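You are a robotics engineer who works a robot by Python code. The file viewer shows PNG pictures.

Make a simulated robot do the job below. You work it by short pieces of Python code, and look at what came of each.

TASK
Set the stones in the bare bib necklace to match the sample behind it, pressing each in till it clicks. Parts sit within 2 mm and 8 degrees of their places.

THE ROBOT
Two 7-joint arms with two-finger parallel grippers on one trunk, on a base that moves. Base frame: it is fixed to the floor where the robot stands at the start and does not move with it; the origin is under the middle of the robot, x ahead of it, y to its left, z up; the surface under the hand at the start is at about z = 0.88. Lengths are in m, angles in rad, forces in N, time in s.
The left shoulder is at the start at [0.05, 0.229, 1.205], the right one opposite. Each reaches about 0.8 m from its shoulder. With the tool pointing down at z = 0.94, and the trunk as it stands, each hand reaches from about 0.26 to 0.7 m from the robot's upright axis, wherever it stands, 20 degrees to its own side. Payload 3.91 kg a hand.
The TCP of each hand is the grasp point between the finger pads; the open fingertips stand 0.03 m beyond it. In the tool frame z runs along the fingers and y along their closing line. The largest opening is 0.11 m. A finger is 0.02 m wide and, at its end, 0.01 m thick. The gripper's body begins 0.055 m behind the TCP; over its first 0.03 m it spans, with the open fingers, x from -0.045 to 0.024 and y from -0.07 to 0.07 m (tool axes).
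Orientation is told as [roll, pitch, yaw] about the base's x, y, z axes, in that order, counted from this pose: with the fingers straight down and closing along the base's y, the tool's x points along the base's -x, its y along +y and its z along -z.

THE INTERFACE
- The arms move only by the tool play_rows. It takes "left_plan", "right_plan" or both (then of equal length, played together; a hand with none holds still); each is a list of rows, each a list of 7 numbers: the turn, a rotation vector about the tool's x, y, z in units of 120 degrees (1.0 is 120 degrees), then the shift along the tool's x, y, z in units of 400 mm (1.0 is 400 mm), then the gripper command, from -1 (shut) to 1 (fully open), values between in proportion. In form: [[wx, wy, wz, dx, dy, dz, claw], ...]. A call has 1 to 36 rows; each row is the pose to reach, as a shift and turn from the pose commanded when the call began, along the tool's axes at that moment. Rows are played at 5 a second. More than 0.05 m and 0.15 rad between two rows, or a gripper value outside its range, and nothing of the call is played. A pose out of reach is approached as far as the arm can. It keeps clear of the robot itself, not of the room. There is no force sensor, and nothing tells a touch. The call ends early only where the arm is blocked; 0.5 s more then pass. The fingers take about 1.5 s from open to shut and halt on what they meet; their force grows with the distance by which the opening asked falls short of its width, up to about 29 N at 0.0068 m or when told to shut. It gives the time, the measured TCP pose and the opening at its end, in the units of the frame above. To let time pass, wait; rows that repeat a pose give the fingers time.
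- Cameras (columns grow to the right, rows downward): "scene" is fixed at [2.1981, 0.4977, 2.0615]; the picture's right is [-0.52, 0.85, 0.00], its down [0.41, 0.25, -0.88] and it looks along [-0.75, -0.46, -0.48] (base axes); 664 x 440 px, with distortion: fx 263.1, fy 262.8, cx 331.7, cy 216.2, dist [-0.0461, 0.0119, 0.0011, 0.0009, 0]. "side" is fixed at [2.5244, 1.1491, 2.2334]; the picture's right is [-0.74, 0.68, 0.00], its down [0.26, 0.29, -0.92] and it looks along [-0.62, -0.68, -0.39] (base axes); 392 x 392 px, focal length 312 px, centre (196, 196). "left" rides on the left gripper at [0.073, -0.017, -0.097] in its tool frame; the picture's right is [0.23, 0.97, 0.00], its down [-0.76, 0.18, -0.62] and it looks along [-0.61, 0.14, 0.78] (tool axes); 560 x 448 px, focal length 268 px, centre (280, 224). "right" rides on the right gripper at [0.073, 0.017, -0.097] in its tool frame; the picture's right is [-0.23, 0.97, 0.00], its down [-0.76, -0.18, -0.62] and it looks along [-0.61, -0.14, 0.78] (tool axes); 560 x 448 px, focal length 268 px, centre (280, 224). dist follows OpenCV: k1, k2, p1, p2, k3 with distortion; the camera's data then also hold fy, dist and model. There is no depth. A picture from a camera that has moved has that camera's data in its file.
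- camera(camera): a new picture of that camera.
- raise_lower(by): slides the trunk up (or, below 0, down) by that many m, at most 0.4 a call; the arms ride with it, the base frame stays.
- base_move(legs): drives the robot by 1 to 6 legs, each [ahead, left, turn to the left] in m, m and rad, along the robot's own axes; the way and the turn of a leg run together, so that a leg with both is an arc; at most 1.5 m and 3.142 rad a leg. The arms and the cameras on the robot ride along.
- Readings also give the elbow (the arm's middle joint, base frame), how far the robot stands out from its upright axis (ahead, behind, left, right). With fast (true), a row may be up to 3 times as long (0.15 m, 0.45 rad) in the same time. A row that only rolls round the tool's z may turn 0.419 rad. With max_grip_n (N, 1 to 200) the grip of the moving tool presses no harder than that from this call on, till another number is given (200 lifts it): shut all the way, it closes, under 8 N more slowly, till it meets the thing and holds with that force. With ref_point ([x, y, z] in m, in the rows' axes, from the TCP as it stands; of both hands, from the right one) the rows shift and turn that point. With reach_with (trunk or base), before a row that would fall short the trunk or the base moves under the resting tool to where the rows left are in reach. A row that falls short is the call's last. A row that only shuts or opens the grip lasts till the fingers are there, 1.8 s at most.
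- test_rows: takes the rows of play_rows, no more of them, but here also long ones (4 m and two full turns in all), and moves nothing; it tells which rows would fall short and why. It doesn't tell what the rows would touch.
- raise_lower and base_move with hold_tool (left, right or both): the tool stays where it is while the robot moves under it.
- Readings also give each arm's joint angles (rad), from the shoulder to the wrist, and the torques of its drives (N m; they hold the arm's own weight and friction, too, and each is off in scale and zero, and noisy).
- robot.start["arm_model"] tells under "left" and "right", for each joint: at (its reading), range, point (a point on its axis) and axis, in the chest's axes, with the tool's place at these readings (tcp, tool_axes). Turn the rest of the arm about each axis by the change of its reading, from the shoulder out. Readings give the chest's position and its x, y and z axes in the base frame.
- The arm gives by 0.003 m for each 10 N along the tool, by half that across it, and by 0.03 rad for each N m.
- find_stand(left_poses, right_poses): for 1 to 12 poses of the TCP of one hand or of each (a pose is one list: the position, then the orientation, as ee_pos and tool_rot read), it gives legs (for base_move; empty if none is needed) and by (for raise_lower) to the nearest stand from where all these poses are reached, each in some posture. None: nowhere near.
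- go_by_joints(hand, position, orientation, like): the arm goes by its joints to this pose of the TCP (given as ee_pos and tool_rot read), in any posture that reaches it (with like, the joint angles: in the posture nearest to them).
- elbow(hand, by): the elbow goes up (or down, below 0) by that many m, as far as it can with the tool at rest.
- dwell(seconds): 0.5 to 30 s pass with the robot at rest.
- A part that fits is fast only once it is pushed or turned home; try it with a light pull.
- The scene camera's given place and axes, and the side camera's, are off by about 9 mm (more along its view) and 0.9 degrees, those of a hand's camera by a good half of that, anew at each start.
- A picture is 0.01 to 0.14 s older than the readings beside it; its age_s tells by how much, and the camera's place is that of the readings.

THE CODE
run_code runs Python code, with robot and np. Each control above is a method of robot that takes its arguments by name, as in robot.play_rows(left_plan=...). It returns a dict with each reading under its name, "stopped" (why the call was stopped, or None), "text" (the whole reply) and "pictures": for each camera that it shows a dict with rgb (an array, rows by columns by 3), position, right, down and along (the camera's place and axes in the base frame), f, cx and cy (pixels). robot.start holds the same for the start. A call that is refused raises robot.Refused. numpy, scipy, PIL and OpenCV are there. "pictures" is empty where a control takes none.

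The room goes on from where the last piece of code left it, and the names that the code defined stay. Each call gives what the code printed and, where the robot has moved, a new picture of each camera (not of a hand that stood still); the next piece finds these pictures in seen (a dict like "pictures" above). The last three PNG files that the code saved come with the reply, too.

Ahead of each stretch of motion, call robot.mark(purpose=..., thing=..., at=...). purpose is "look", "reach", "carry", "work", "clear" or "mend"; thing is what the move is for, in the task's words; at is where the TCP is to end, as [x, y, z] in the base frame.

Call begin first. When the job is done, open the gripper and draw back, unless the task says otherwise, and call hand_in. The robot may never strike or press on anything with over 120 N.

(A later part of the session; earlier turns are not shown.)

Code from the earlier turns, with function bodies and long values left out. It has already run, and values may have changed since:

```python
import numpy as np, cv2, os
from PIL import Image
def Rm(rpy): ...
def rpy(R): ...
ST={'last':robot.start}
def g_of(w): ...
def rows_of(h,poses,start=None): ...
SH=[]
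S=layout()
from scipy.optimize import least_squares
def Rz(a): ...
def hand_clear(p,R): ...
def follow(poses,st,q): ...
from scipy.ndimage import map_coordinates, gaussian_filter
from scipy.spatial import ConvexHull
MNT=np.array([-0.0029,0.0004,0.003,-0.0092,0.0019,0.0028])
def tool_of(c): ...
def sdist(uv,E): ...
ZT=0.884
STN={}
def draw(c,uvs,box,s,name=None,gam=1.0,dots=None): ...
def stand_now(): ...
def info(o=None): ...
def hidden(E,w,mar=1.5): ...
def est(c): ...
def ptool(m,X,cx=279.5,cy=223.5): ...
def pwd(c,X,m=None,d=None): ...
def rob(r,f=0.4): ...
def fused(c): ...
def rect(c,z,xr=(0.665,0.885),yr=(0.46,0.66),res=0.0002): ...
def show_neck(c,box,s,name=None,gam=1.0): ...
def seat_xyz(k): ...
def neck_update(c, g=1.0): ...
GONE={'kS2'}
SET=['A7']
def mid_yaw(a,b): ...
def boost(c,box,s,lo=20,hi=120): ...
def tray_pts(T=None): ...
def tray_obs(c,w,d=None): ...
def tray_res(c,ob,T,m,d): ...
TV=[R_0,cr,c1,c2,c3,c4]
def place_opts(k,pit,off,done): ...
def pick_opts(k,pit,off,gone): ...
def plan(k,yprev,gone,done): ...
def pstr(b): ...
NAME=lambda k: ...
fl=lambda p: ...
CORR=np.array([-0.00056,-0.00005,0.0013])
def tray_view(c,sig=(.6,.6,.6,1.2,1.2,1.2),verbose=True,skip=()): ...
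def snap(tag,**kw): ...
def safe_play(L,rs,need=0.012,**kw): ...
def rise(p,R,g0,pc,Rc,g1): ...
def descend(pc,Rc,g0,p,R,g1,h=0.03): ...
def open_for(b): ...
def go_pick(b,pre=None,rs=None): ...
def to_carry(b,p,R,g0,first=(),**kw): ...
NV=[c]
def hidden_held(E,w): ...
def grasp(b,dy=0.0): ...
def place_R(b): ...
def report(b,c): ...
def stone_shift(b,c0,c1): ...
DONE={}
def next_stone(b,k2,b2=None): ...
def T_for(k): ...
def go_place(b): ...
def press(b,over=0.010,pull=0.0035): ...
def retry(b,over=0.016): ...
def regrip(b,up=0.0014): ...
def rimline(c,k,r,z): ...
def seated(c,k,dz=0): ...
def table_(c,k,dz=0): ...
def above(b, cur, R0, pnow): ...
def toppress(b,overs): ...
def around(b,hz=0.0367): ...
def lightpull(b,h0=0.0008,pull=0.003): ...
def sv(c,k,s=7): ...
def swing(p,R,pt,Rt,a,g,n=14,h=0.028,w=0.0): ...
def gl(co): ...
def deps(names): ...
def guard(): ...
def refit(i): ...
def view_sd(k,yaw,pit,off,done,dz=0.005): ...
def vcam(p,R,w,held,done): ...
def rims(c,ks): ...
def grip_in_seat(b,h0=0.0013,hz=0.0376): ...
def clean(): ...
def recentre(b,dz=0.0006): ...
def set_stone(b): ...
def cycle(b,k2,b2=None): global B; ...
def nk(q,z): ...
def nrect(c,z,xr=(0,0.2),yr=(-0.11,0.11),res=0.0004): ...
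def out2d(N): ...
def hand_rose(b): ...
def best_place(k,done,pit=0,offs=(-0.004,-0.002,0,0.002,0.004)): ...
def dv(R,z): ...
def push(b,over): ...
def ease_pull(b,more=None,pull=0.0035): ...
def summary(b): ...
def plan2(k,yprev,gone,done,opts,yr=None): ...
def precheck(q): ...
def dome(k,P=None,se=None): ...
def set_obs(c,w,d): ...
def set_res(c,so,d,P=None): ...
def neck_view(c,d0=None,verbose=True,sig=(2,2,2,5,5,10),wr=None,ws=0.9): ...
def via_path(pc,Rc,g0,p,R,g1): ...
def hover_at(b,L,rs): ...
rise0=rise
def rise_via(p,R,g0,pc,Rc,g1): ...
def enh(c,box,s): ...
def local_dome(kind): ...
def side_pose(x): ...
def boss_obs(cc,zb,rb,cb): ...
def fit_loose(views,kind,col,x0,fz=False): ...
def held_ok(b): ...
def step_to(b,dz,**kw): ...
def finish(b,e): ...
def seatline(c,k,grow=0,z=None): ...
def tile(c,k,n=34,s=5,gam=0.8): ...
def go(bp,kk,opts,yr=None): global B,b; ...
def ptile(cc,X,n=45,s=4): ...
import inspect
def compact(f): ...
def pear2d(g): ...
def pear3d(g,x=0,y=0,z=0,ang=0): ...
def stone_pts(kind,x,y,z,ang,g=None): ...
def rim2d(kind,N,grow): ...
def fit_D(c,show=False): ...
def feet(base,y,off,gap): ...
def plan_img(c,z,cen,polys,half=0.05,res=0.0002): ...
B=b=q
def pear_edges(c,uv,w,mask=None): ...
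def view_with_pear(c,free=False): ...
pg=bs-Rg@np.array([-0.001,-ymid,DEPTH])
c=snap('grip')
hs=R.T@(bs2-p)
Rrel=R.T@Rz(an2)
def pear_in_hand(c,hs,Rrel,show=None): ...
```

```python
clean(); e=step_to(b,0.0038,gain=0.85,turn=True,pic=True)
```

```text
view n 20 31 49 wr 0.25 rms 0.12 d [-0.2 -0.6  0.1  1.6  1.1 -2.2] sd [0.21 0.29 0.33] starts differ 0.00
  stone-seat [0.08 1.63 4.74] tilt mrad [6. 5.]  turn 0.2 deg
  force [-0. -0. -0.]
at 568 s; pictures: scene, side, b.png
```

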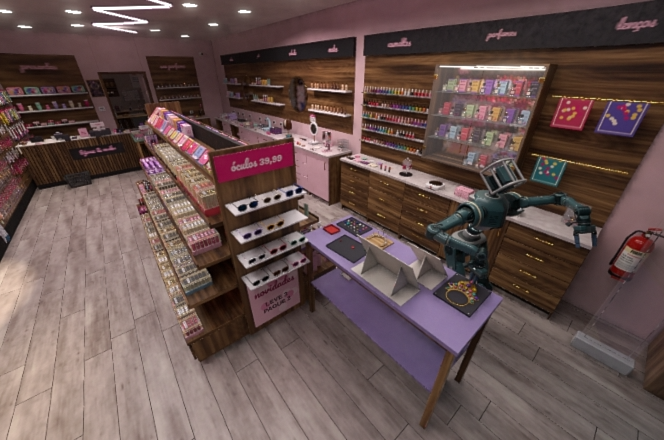

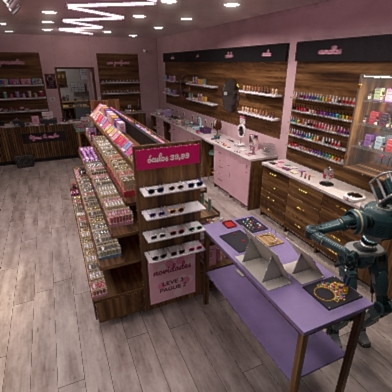

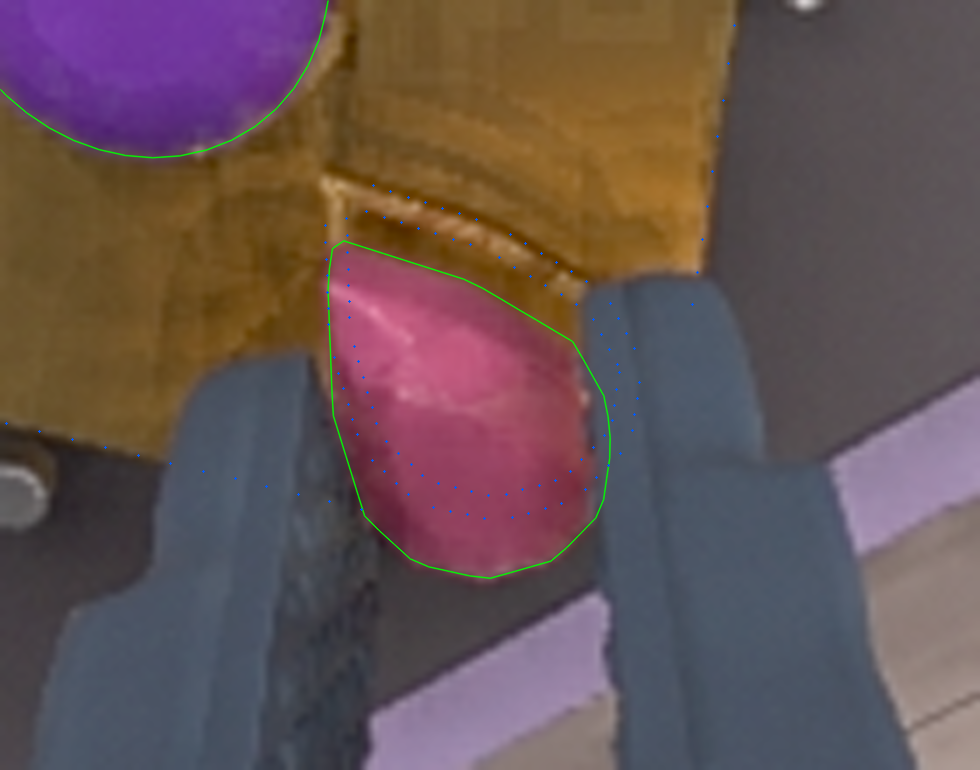

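```python
clean(); e=step_to(b,0.0006,gain=0.85,pic=True); held_ok(b)
```

```text
view n 3 26 56 wr 0.25 rms 0.16 d [-0.2 -1.5 -1.1  0.3  1.9 -9.3] sd [0.19 0.26 0.32] starts differ 0.00
  stone-seat [ 0.36 -0.36  1.24] tilt mrad [6. 3.]  turn -0.1 deg
  force [0.8 2.  0.5]
at 569 s; pictures: scene, right, side, b.png
```

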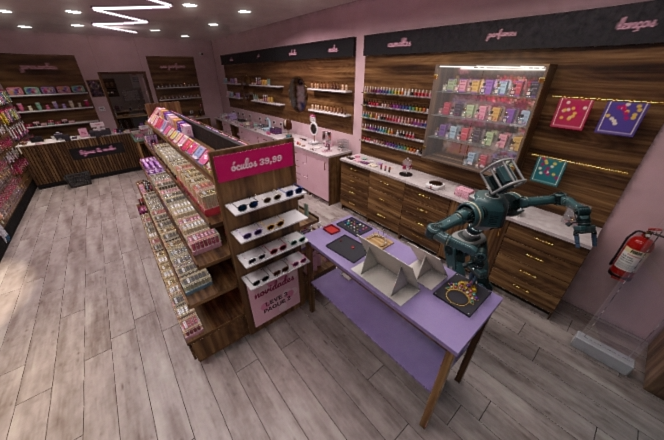

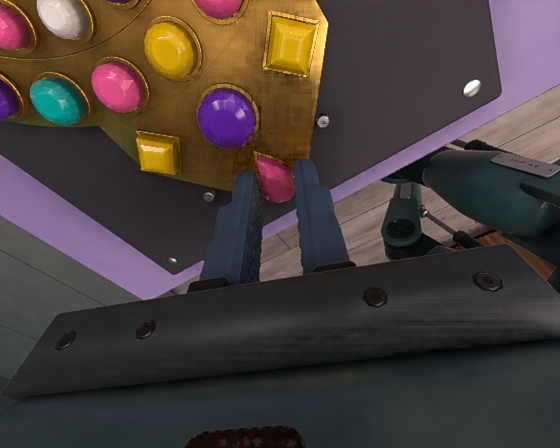

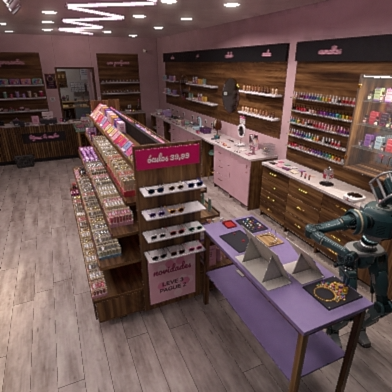

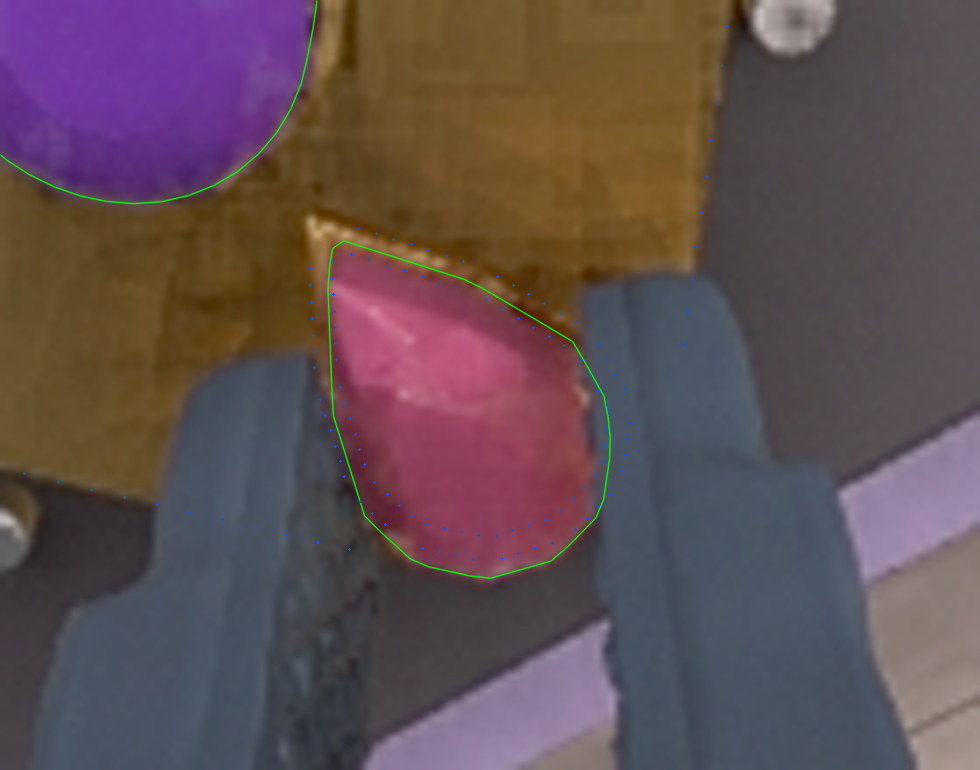

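```python
clean(); push(b,0.0085); ease_pull(b); summary(b)
```

```text
stone-seat [ 0.08 -0.18 -0.3 ] tilt mrad [5. 2.]  turn -0.1 deg
  peak: sank 0.91 slip px 0.6 (0.97) force [-2.9 -0.2 17.6] w 0.0187
  stone-seat [ 0.1  -0.24 -0.54] tilt mrad [7. 4.]  turn -0.0 deg
  stone-seat [ 0.12 -0.34 -0.24] tilt mrad [0. 7.]  turn -0.1 deg
  PULL: hand rose 2.1, stone against necklace 0.50 mm; slip px 0.2 (0.98) necklace tilt [-3. -7. -1.] w 0.0192
  holds
at 572 s; pictures: scene, side, s.png
```

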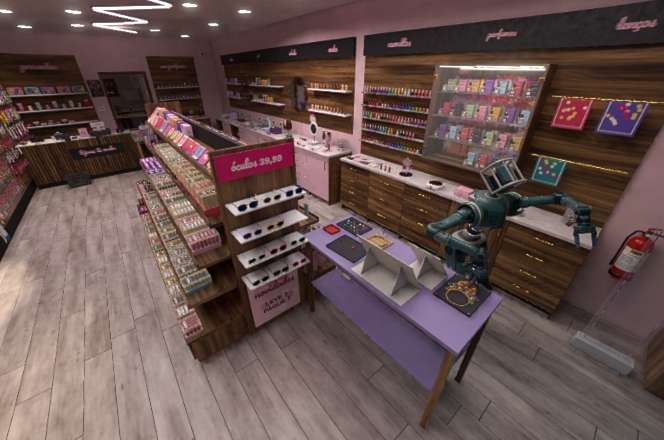

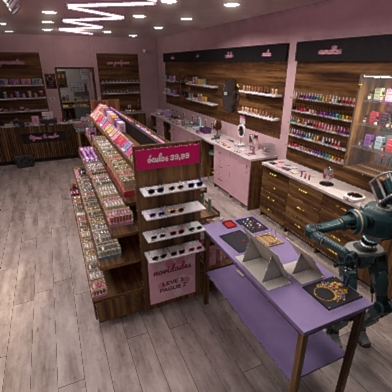

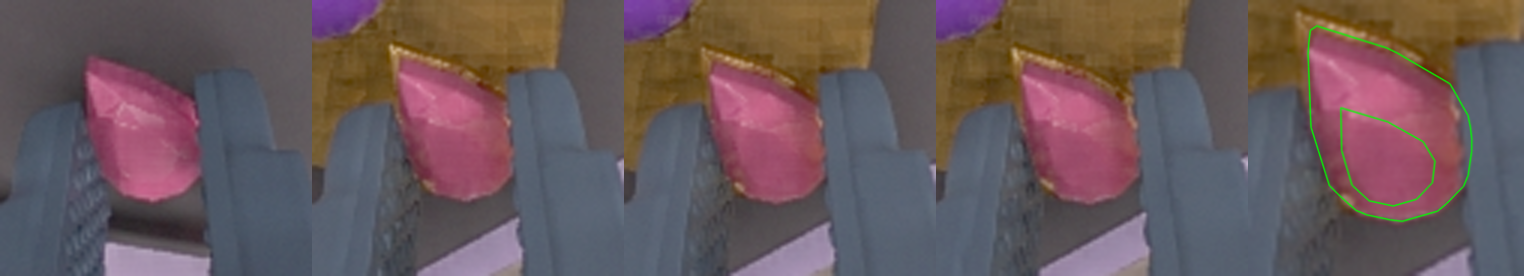

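```python
clean(); c0_,c1_,c2__=b['strip']
def shift_at(ca,cb,u,v,h=9):
    U,V=np.meshgrid(np.arange(u-h,u+h+.1,.5),np.arange(v-h,v+h+.1,.5))
    def g(c,du,dv_):
        F=np.stack([map_coordinates(c['rgb'][...,k].astype(float),[V+dv_,U+du],order=1) for k in range(3)],-1); F=np.log(F+25); F-=F.mean((0,1)); return F.ravel()/np.linalg.norm(F)
    a=g(ca,0,0); G=[(du,dv_) for du in np.arange(-4,4.1,.5) for dv_ in np.arange(-4,4.1,.5)]; x0=np.array(G[np.argmax([a@g(cb,*x) for x in G])])
    G=[x0+[du,dv_] for du in np.arange(-.5,.51,.1) for dv_ in np.arange(-.5,.51,.1)]; sc=[a@g(cb,*x) for x in G]; return G[np.argmax(sc)].round(1),round(max(sc),2)
for nm,u,v,h in(('rim tip',254,150,4),('pear tip',260,160,4),('pear butt',279,199,6),('big',228,135,14),('square R',290,62,18),('square L',160,155,20),('pin R',324,122,7),('pin L',209,197,6),('screw',474,89,12),('screw2',173,262,6)):
    print(nm,shift_at(c1_,c2__,u,v,h))
Image.fromarray(np.hstack([draw(x,[],(195,105,340,215),5,None,0.7) for x in(c1_,c2__)])).save('a.png')
```

```text
rim tip (array([-0.2, -0. ]), np.float64(0.92))
pear tip (array([-0., -0.]), np.float64(0.99))
pear butt (array([0.1, 0.2]), np.float64(0.99))
big (array([-0.2, -0.3]), np.float64(0.98))
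square R (array([-0.2, -0.1]), np.float64(0.96))
square L (array([ 0.2, -0.2]), np.float64(0.98))
pin R (array([-1.2, -1. ]), np.float64(0.96))
pin L (array([ 0.3, -2. ]), np.float64(0.96))
screw (array([-3.9, -0.5]), np.float64(0.99))
screw2 (array([ 0.8, -2.1]), np.float64(0.98))
at 572 s; pictures: a.png
```

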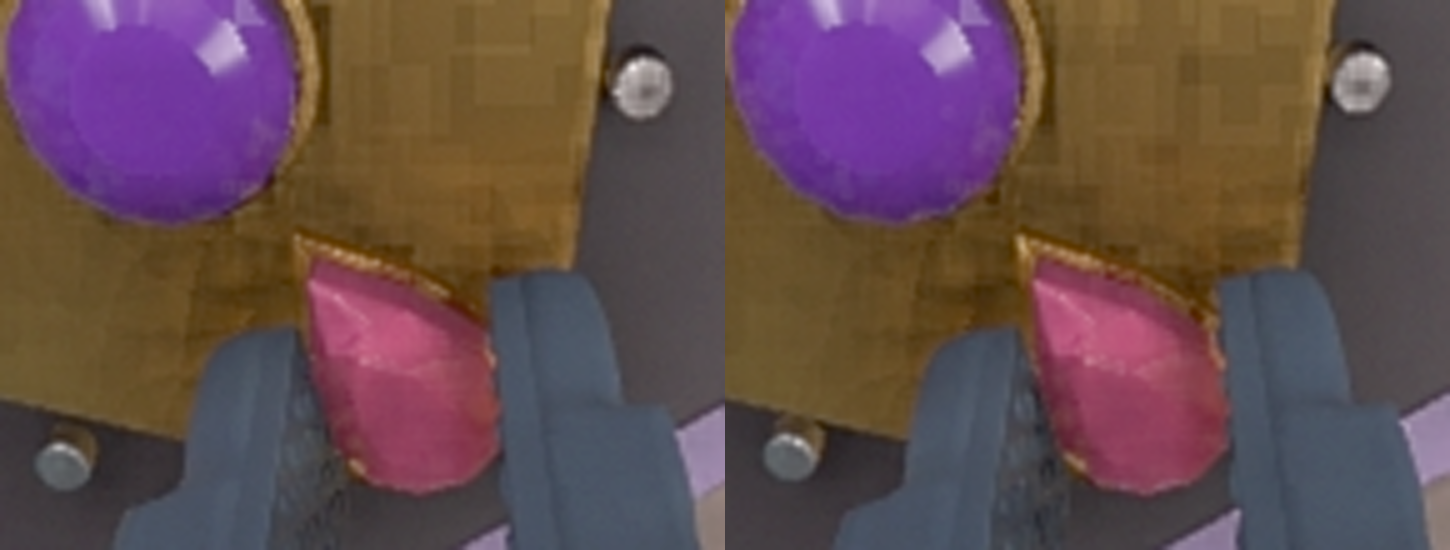

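```python
p,R=fused(b['c']); qq=np.array(ST['last']['right_joint angles']); allX=np.array([seat_xyz(k)+[0,0,0.006] for k in S]); res=[]
y0=rpy(R)[2]
for dyaw in(0,0.2,0.4):
  for pit in(0,0.15,0.3,-0.15,-0.3):
    Rr=Rm([0,pit,y0+dyaw])
    for z in(1.06,1.10,1.13):
      for dx in np.arange(-0.02,0.13,0.02):
        for dy in np.arange(-0.06,0.07,0.02):
            pe=np.r_[p[0]+dx,p[1]+dy,z]; uv=ptool(MNT,(allX-pe)@Rr)
            if hidden(uv,0.03,12).any() or uv[:,1].min()<18 or uv[:,0].min()<20 or uv[:,0].max()>540: continue
            hc=hand_clear(pe,Rr)
            if hc<0.05: continue
            res.append((np.hypot(dx,dy)+0.15*abs(pit)+0.08*dyaw+0.1*abs(z-1.10),dx,dy,z,pit,dyaw,hc))
res.sort(); print(len(res)); print(np.round(res[:6],3))
gr=g_of(0.028)
for r_ in res[:4]:
    _,dx,dy,z,pit,dyaw,hc=r_; pe=np.r_[p[0]+dx,p[1]+dy,z]; Rr=Rm([0,pit,y0+dyaw]); pl=p-[0,0,0.0018]
    L=[(pl,R,-1),(pl,R,gr)]+rise0(pl,R,gr,pe,Rr,gr); r=follow(L,stand_now(),qq); print(len(L),r[0].round(2),np.round(r[1:4],4),robot.test_rows(right_plan=rows_of('right',L,(p,R)))['text'][:60])
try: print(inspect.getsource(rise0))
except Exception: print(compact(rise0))
```

```text
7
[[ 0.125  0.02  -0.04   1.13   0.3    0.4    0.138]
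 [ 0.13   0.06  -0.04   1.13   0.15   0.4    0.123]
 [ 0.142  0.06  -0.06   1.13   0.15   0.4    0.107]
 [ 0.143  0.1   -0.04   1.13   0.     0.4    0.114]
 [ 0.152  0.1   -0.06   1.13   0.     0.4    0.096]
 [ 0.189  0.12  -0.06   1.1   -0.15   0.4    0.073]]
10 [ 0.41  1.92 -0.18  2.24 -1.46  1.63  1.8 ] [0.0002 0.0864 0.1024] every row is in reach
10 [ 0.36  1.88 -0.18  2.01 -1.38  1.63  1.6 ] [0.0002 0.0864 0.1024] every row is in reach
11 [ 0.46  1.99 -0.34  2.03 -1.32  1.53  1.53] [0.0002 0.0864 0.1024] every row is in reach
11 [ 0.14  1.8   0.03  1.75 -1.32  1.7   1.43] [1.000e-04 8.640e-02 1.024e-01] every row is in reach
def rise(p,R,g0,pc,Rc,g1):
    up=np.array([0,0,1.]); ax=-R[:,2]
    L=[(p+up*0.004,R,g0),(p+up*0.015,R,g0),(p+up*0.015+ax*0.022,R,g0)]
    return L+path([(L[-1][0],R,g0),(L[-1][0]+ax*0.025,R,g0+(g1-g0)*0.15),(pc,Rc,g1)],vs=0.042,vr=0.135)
at 572 s; pictures: scene, side
```

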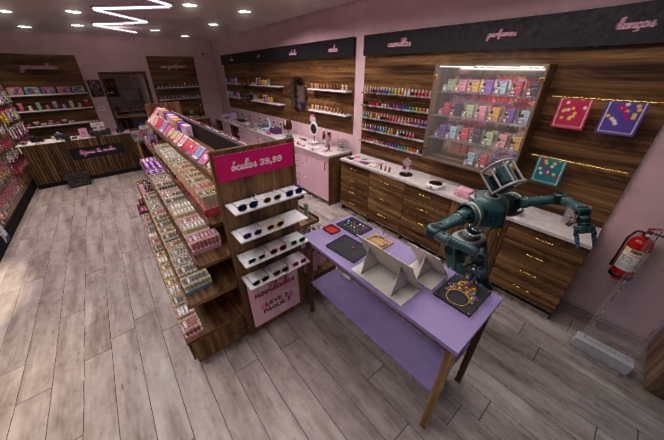

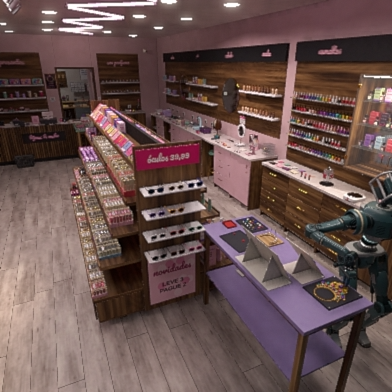

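```python
clean(); _,dx,dy,z,pit,dyaw,hc=res[0]; pe=np.r_[p[0]+dx,p[1]+dy,z]; Rr=Rm([0,pit,y0+dyaw]); pl=p-[0,0,0.0018]
wend=[w for w in(0.11,0.08,0.06,0.04) if not hidden(ptool(MNT,(allX-pe)@Rr),w,8).any()][0]; print(wend)
robot.mark(purpose='clear',thing=NAME('D'),at=fl(pe))
o=safe_play([(pl,R,-1),(pl,R,gr)]+rise0(pl,R,gr,pe,Rr,g_of(wend)),(p,R),max_grip_n=200); SET.append('D'); DONE['D']=b; info()
c=snap('final'); NV.append(c); neck_view(c); cF=c
Image.fromarray(rect(c,0.9,(0.655,0.945),(0.43,0.70),0.0003)).save('c.png')
_=show_neck(c,(100,0,500,230),4,'a.png',0.8)
```

```text
0.11
t 574.6 tcp [0.7151, 0.5692, 1.1299] rot [0.001, 0.301, 2.844] w 0.1099 q [0.396, 1.894, -0.171, 2.238, -1.48, 1.646, 1.808] elb [0.6296, 0.285, 1.3016] sw 81 st [0.184 0.569 0.946] zc 1.2092
  view n 0 215 193 wr 0.25 rms 0.13 d [-2.  -0.9 -1.3 -0.1 -0.5 -7.2] sd [0.79 0.9  0.48] starts differ 0.00
at 575 s; pictures: scene, right, side, c.png, a.png
```

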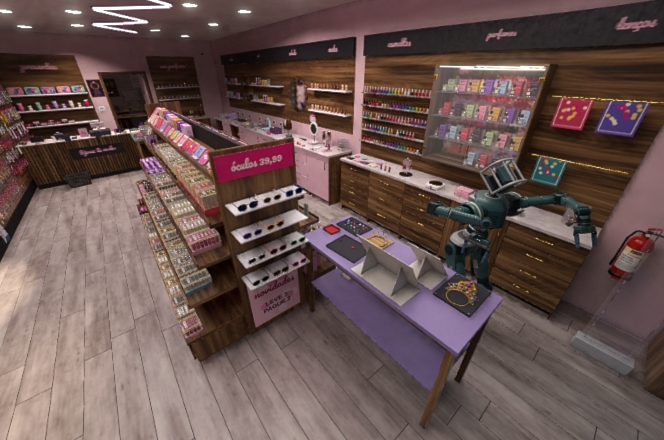

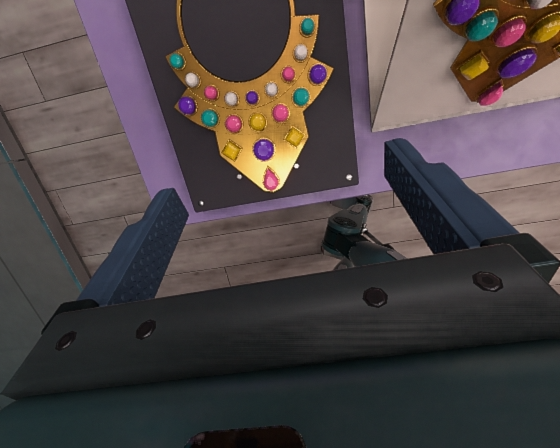

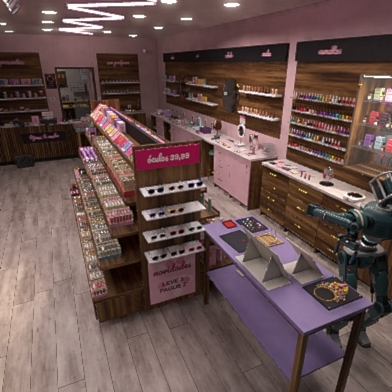

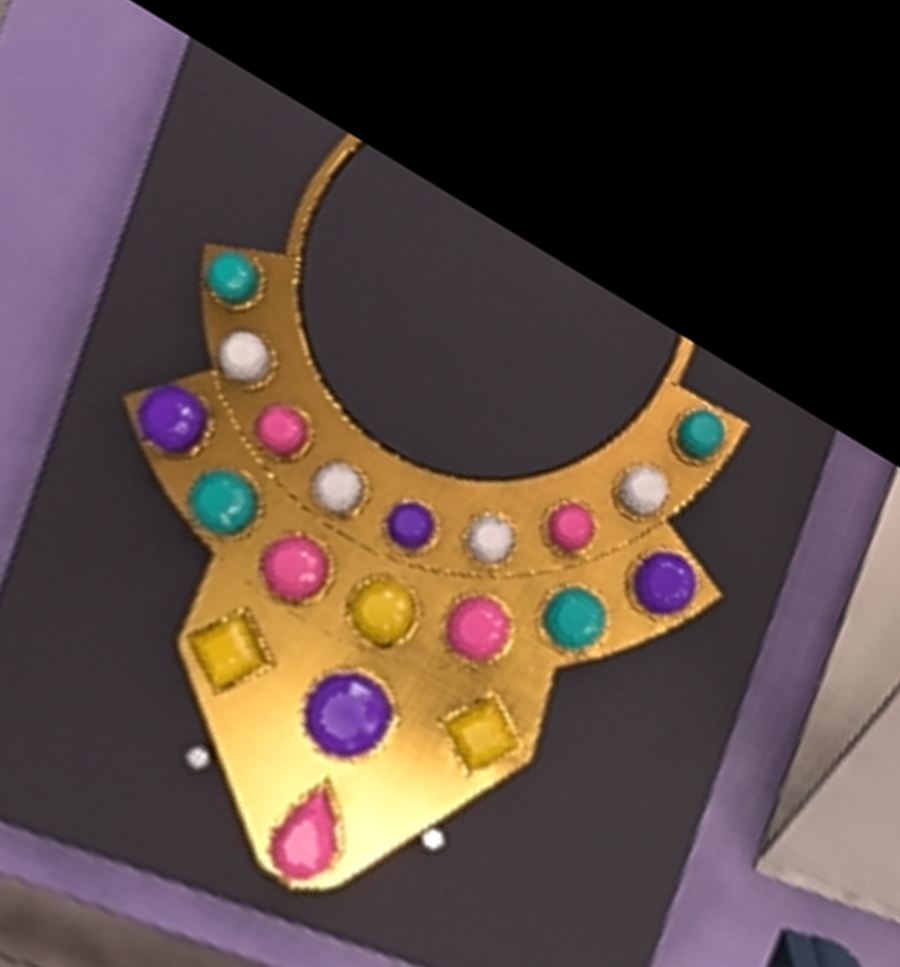

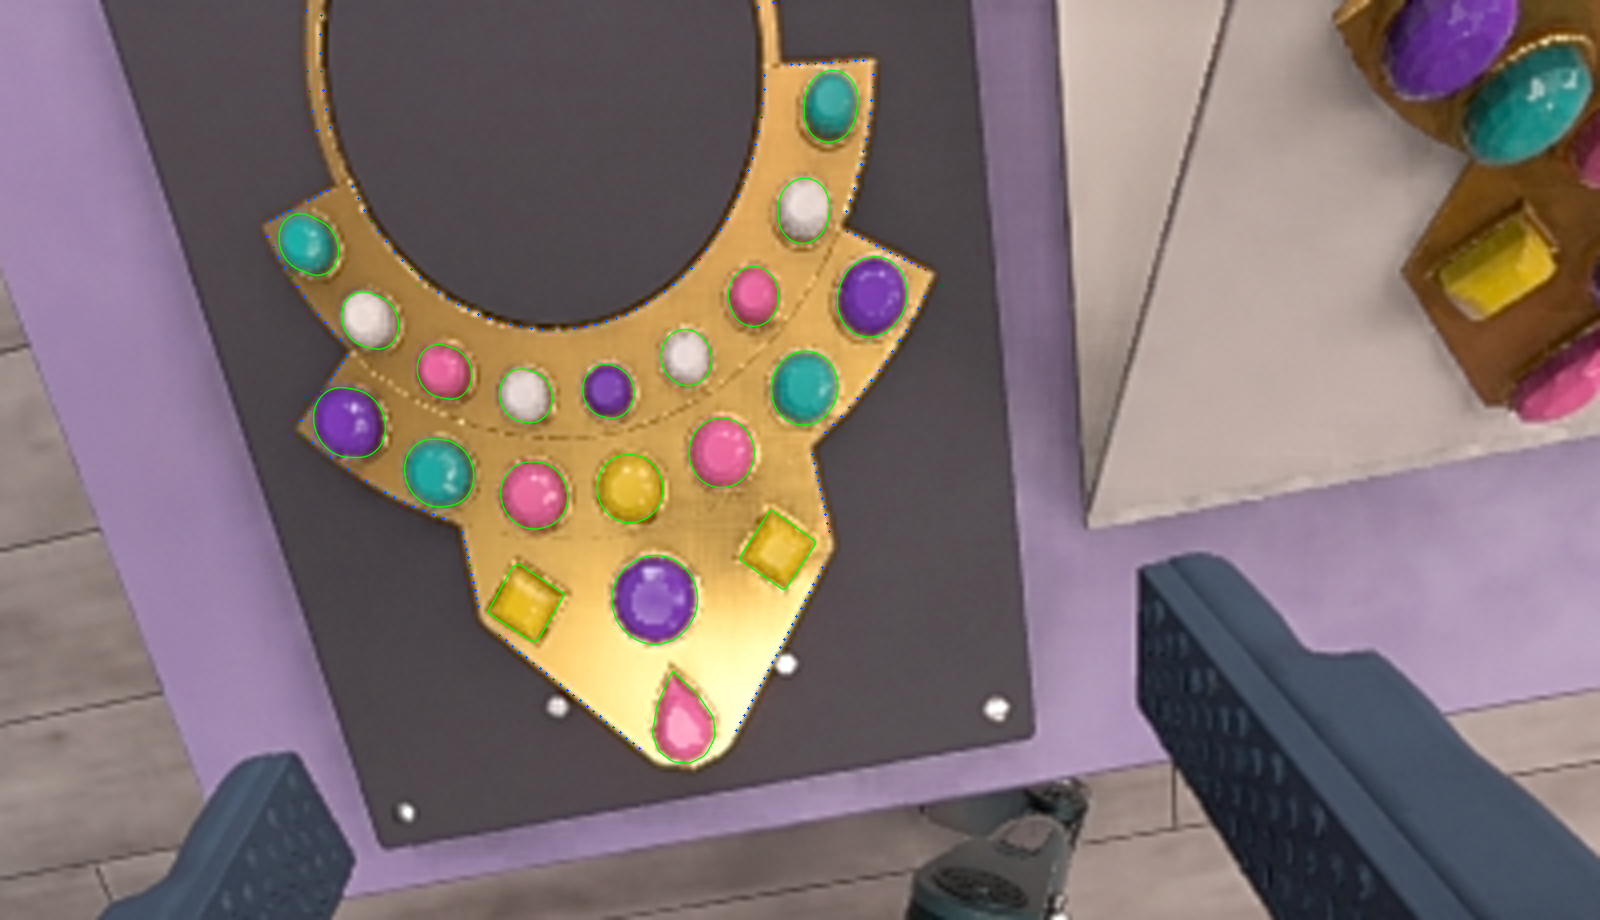

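```python
clean()
s0=robot.start['pictures']; s1=robot.camera(camera='scene')['pictures']['scene']; s2=robot.camera(camera='side')['pictures']['side']
up=lambda im,box,s:cv2.resize(im[box[1]:box[3],box[0]:box[2]],None,fx=s,fy=s,interpolation=cv2.INTER_CUBIC)
bx=(295,205,515,335); bx2=(190,205,366,309)
Image.fromarray(np.vstack([np.hstack([up(s0['scene']['rgb'],bx,4),up(s1['rgb'],bx,4)]),np.hstack([up(s0['side']['rgb'],bx2,5),up(s2['rgb'],bx2,5)])])).save('a.png')
Image.fromarray(np.hstack([cv2.resize(x,None,fx=1.5,fy=1.5,interpolation=cv2.INTER_CUBIC) for x in(SH[0]['rgb'],cF['rgb'])])).save('b.png')
print(len(SET),sorted(SET),[k for k in STN if k not in GONE])
neck_update(cF,1.0)
```

```text
20 ['A1', 'A2', 'A3', 'A4', 'A5', 'A6', 'A7', 'A8', 'A9', 'B1', 'B2', 'B3', 'B4', 'B5', 'B6', 'B7', 'C1', 'C2', 'C3', 'D'] ['rM', 'gS', 'rS']
necklace shift mm [2.4 2.1] yaw mrad 11.3 tip [1.4 0.3]
at 575 s; pictures: a.png, b.png
```

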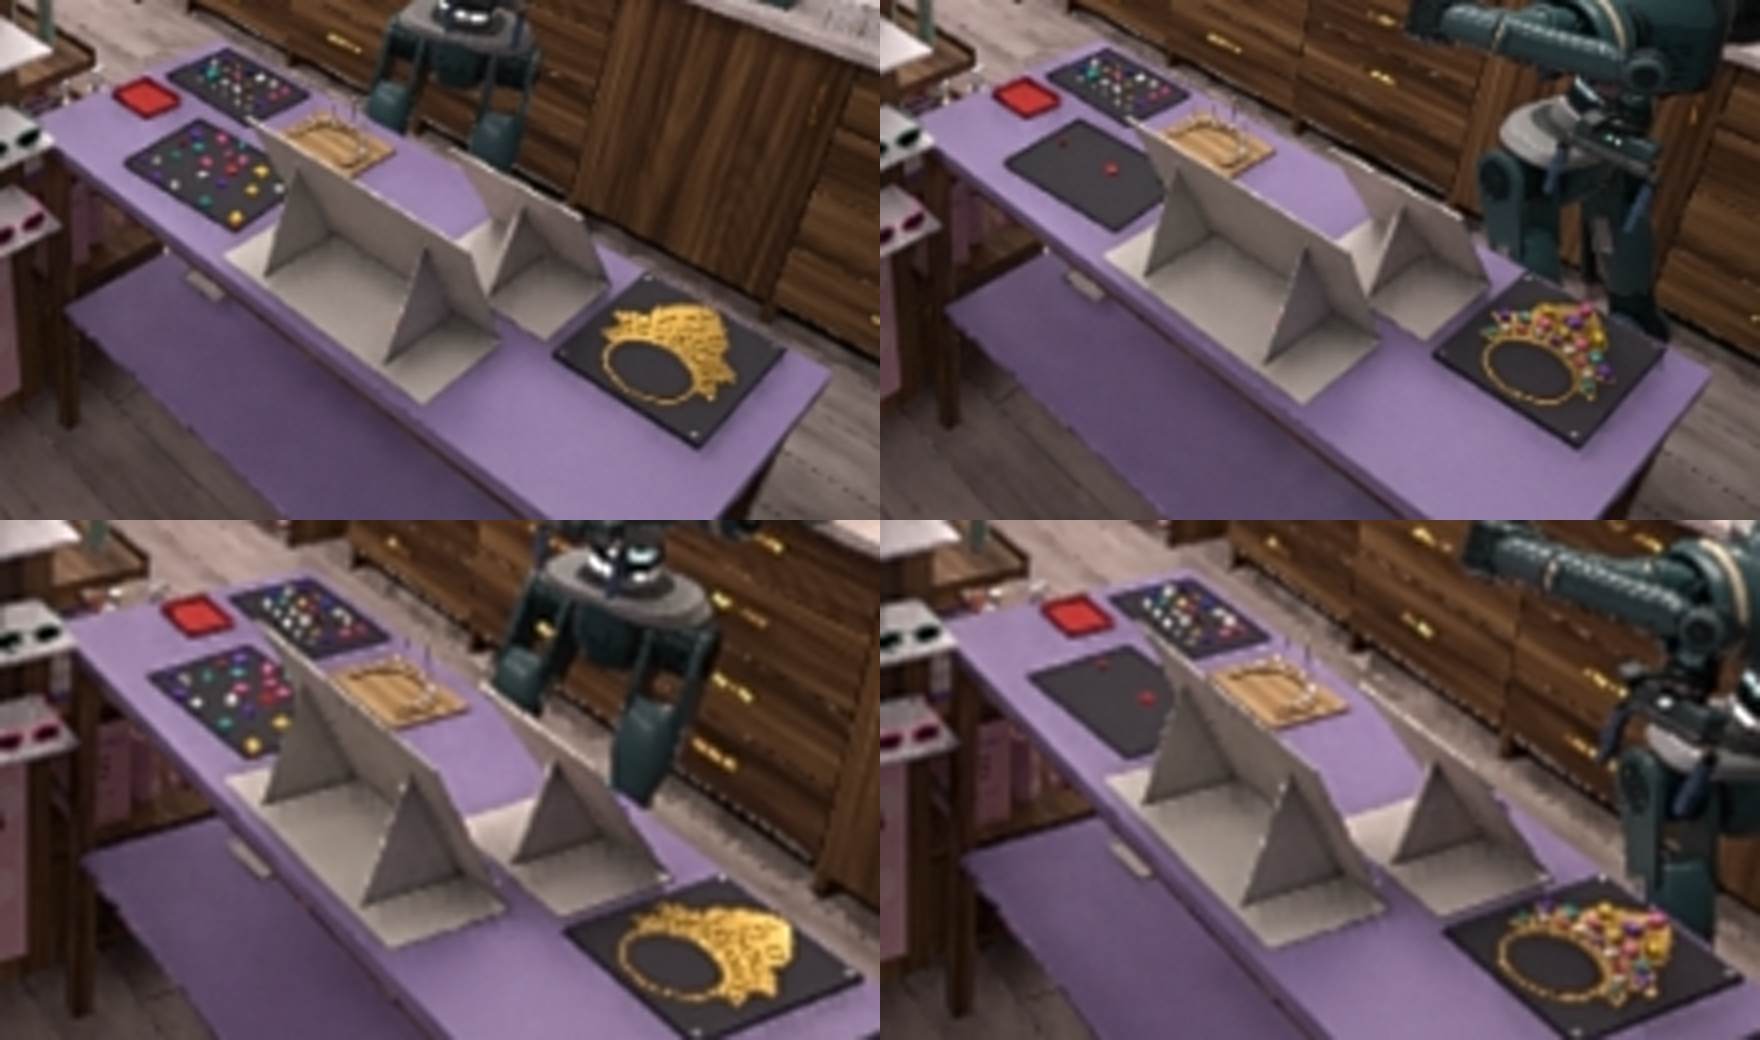

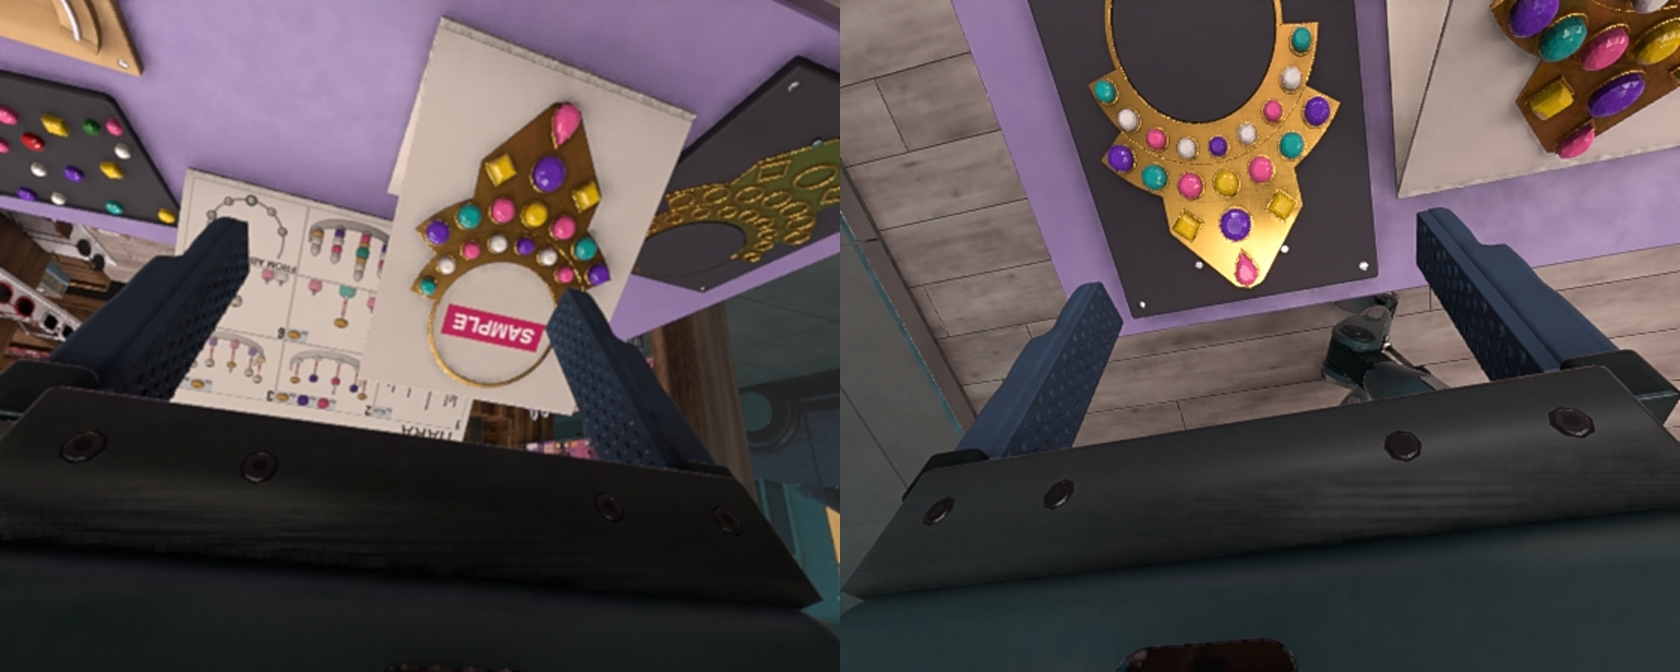

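```python
clean(); g_=STN['gS']; Xg=stone_pts(g_['kind'],g_['x'],g_['y'],ZT,g_['ang']); ims=[]
for i in range(len(TV)-1,-1,-1):
    c_=TV[i]
    if ((Xg-c_['position'])@c_['along']).min()<0.03: continue
    if hidden(pwd(c_,Xg),c_.get('w',0.03),2).any(): continue
    print(len(TV)-i,'from the last;',c_.get('tag'),len(c_.get('gone',())),'stones taken'); ims.append(ptile(c_,Xg,45,4))
    if len(ims)==2: break
Image.fromarray(np.hstack(ims)).save('a.png')
```

```text
10 from the last; grip 17 stones taken
11 from the last; hover 16 stones taken
at 575 s; pictures: a.png
```

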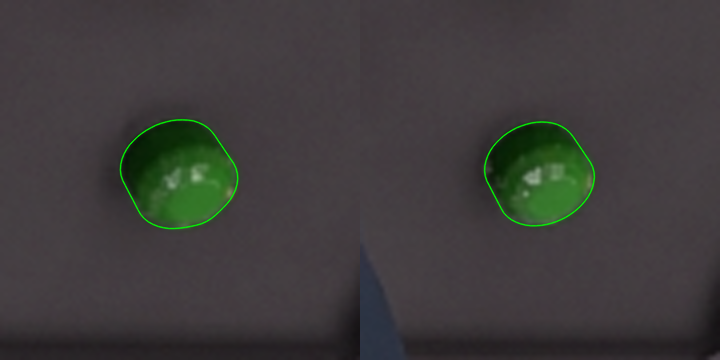

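Request:
hand_in()

```text
Handed in.
```

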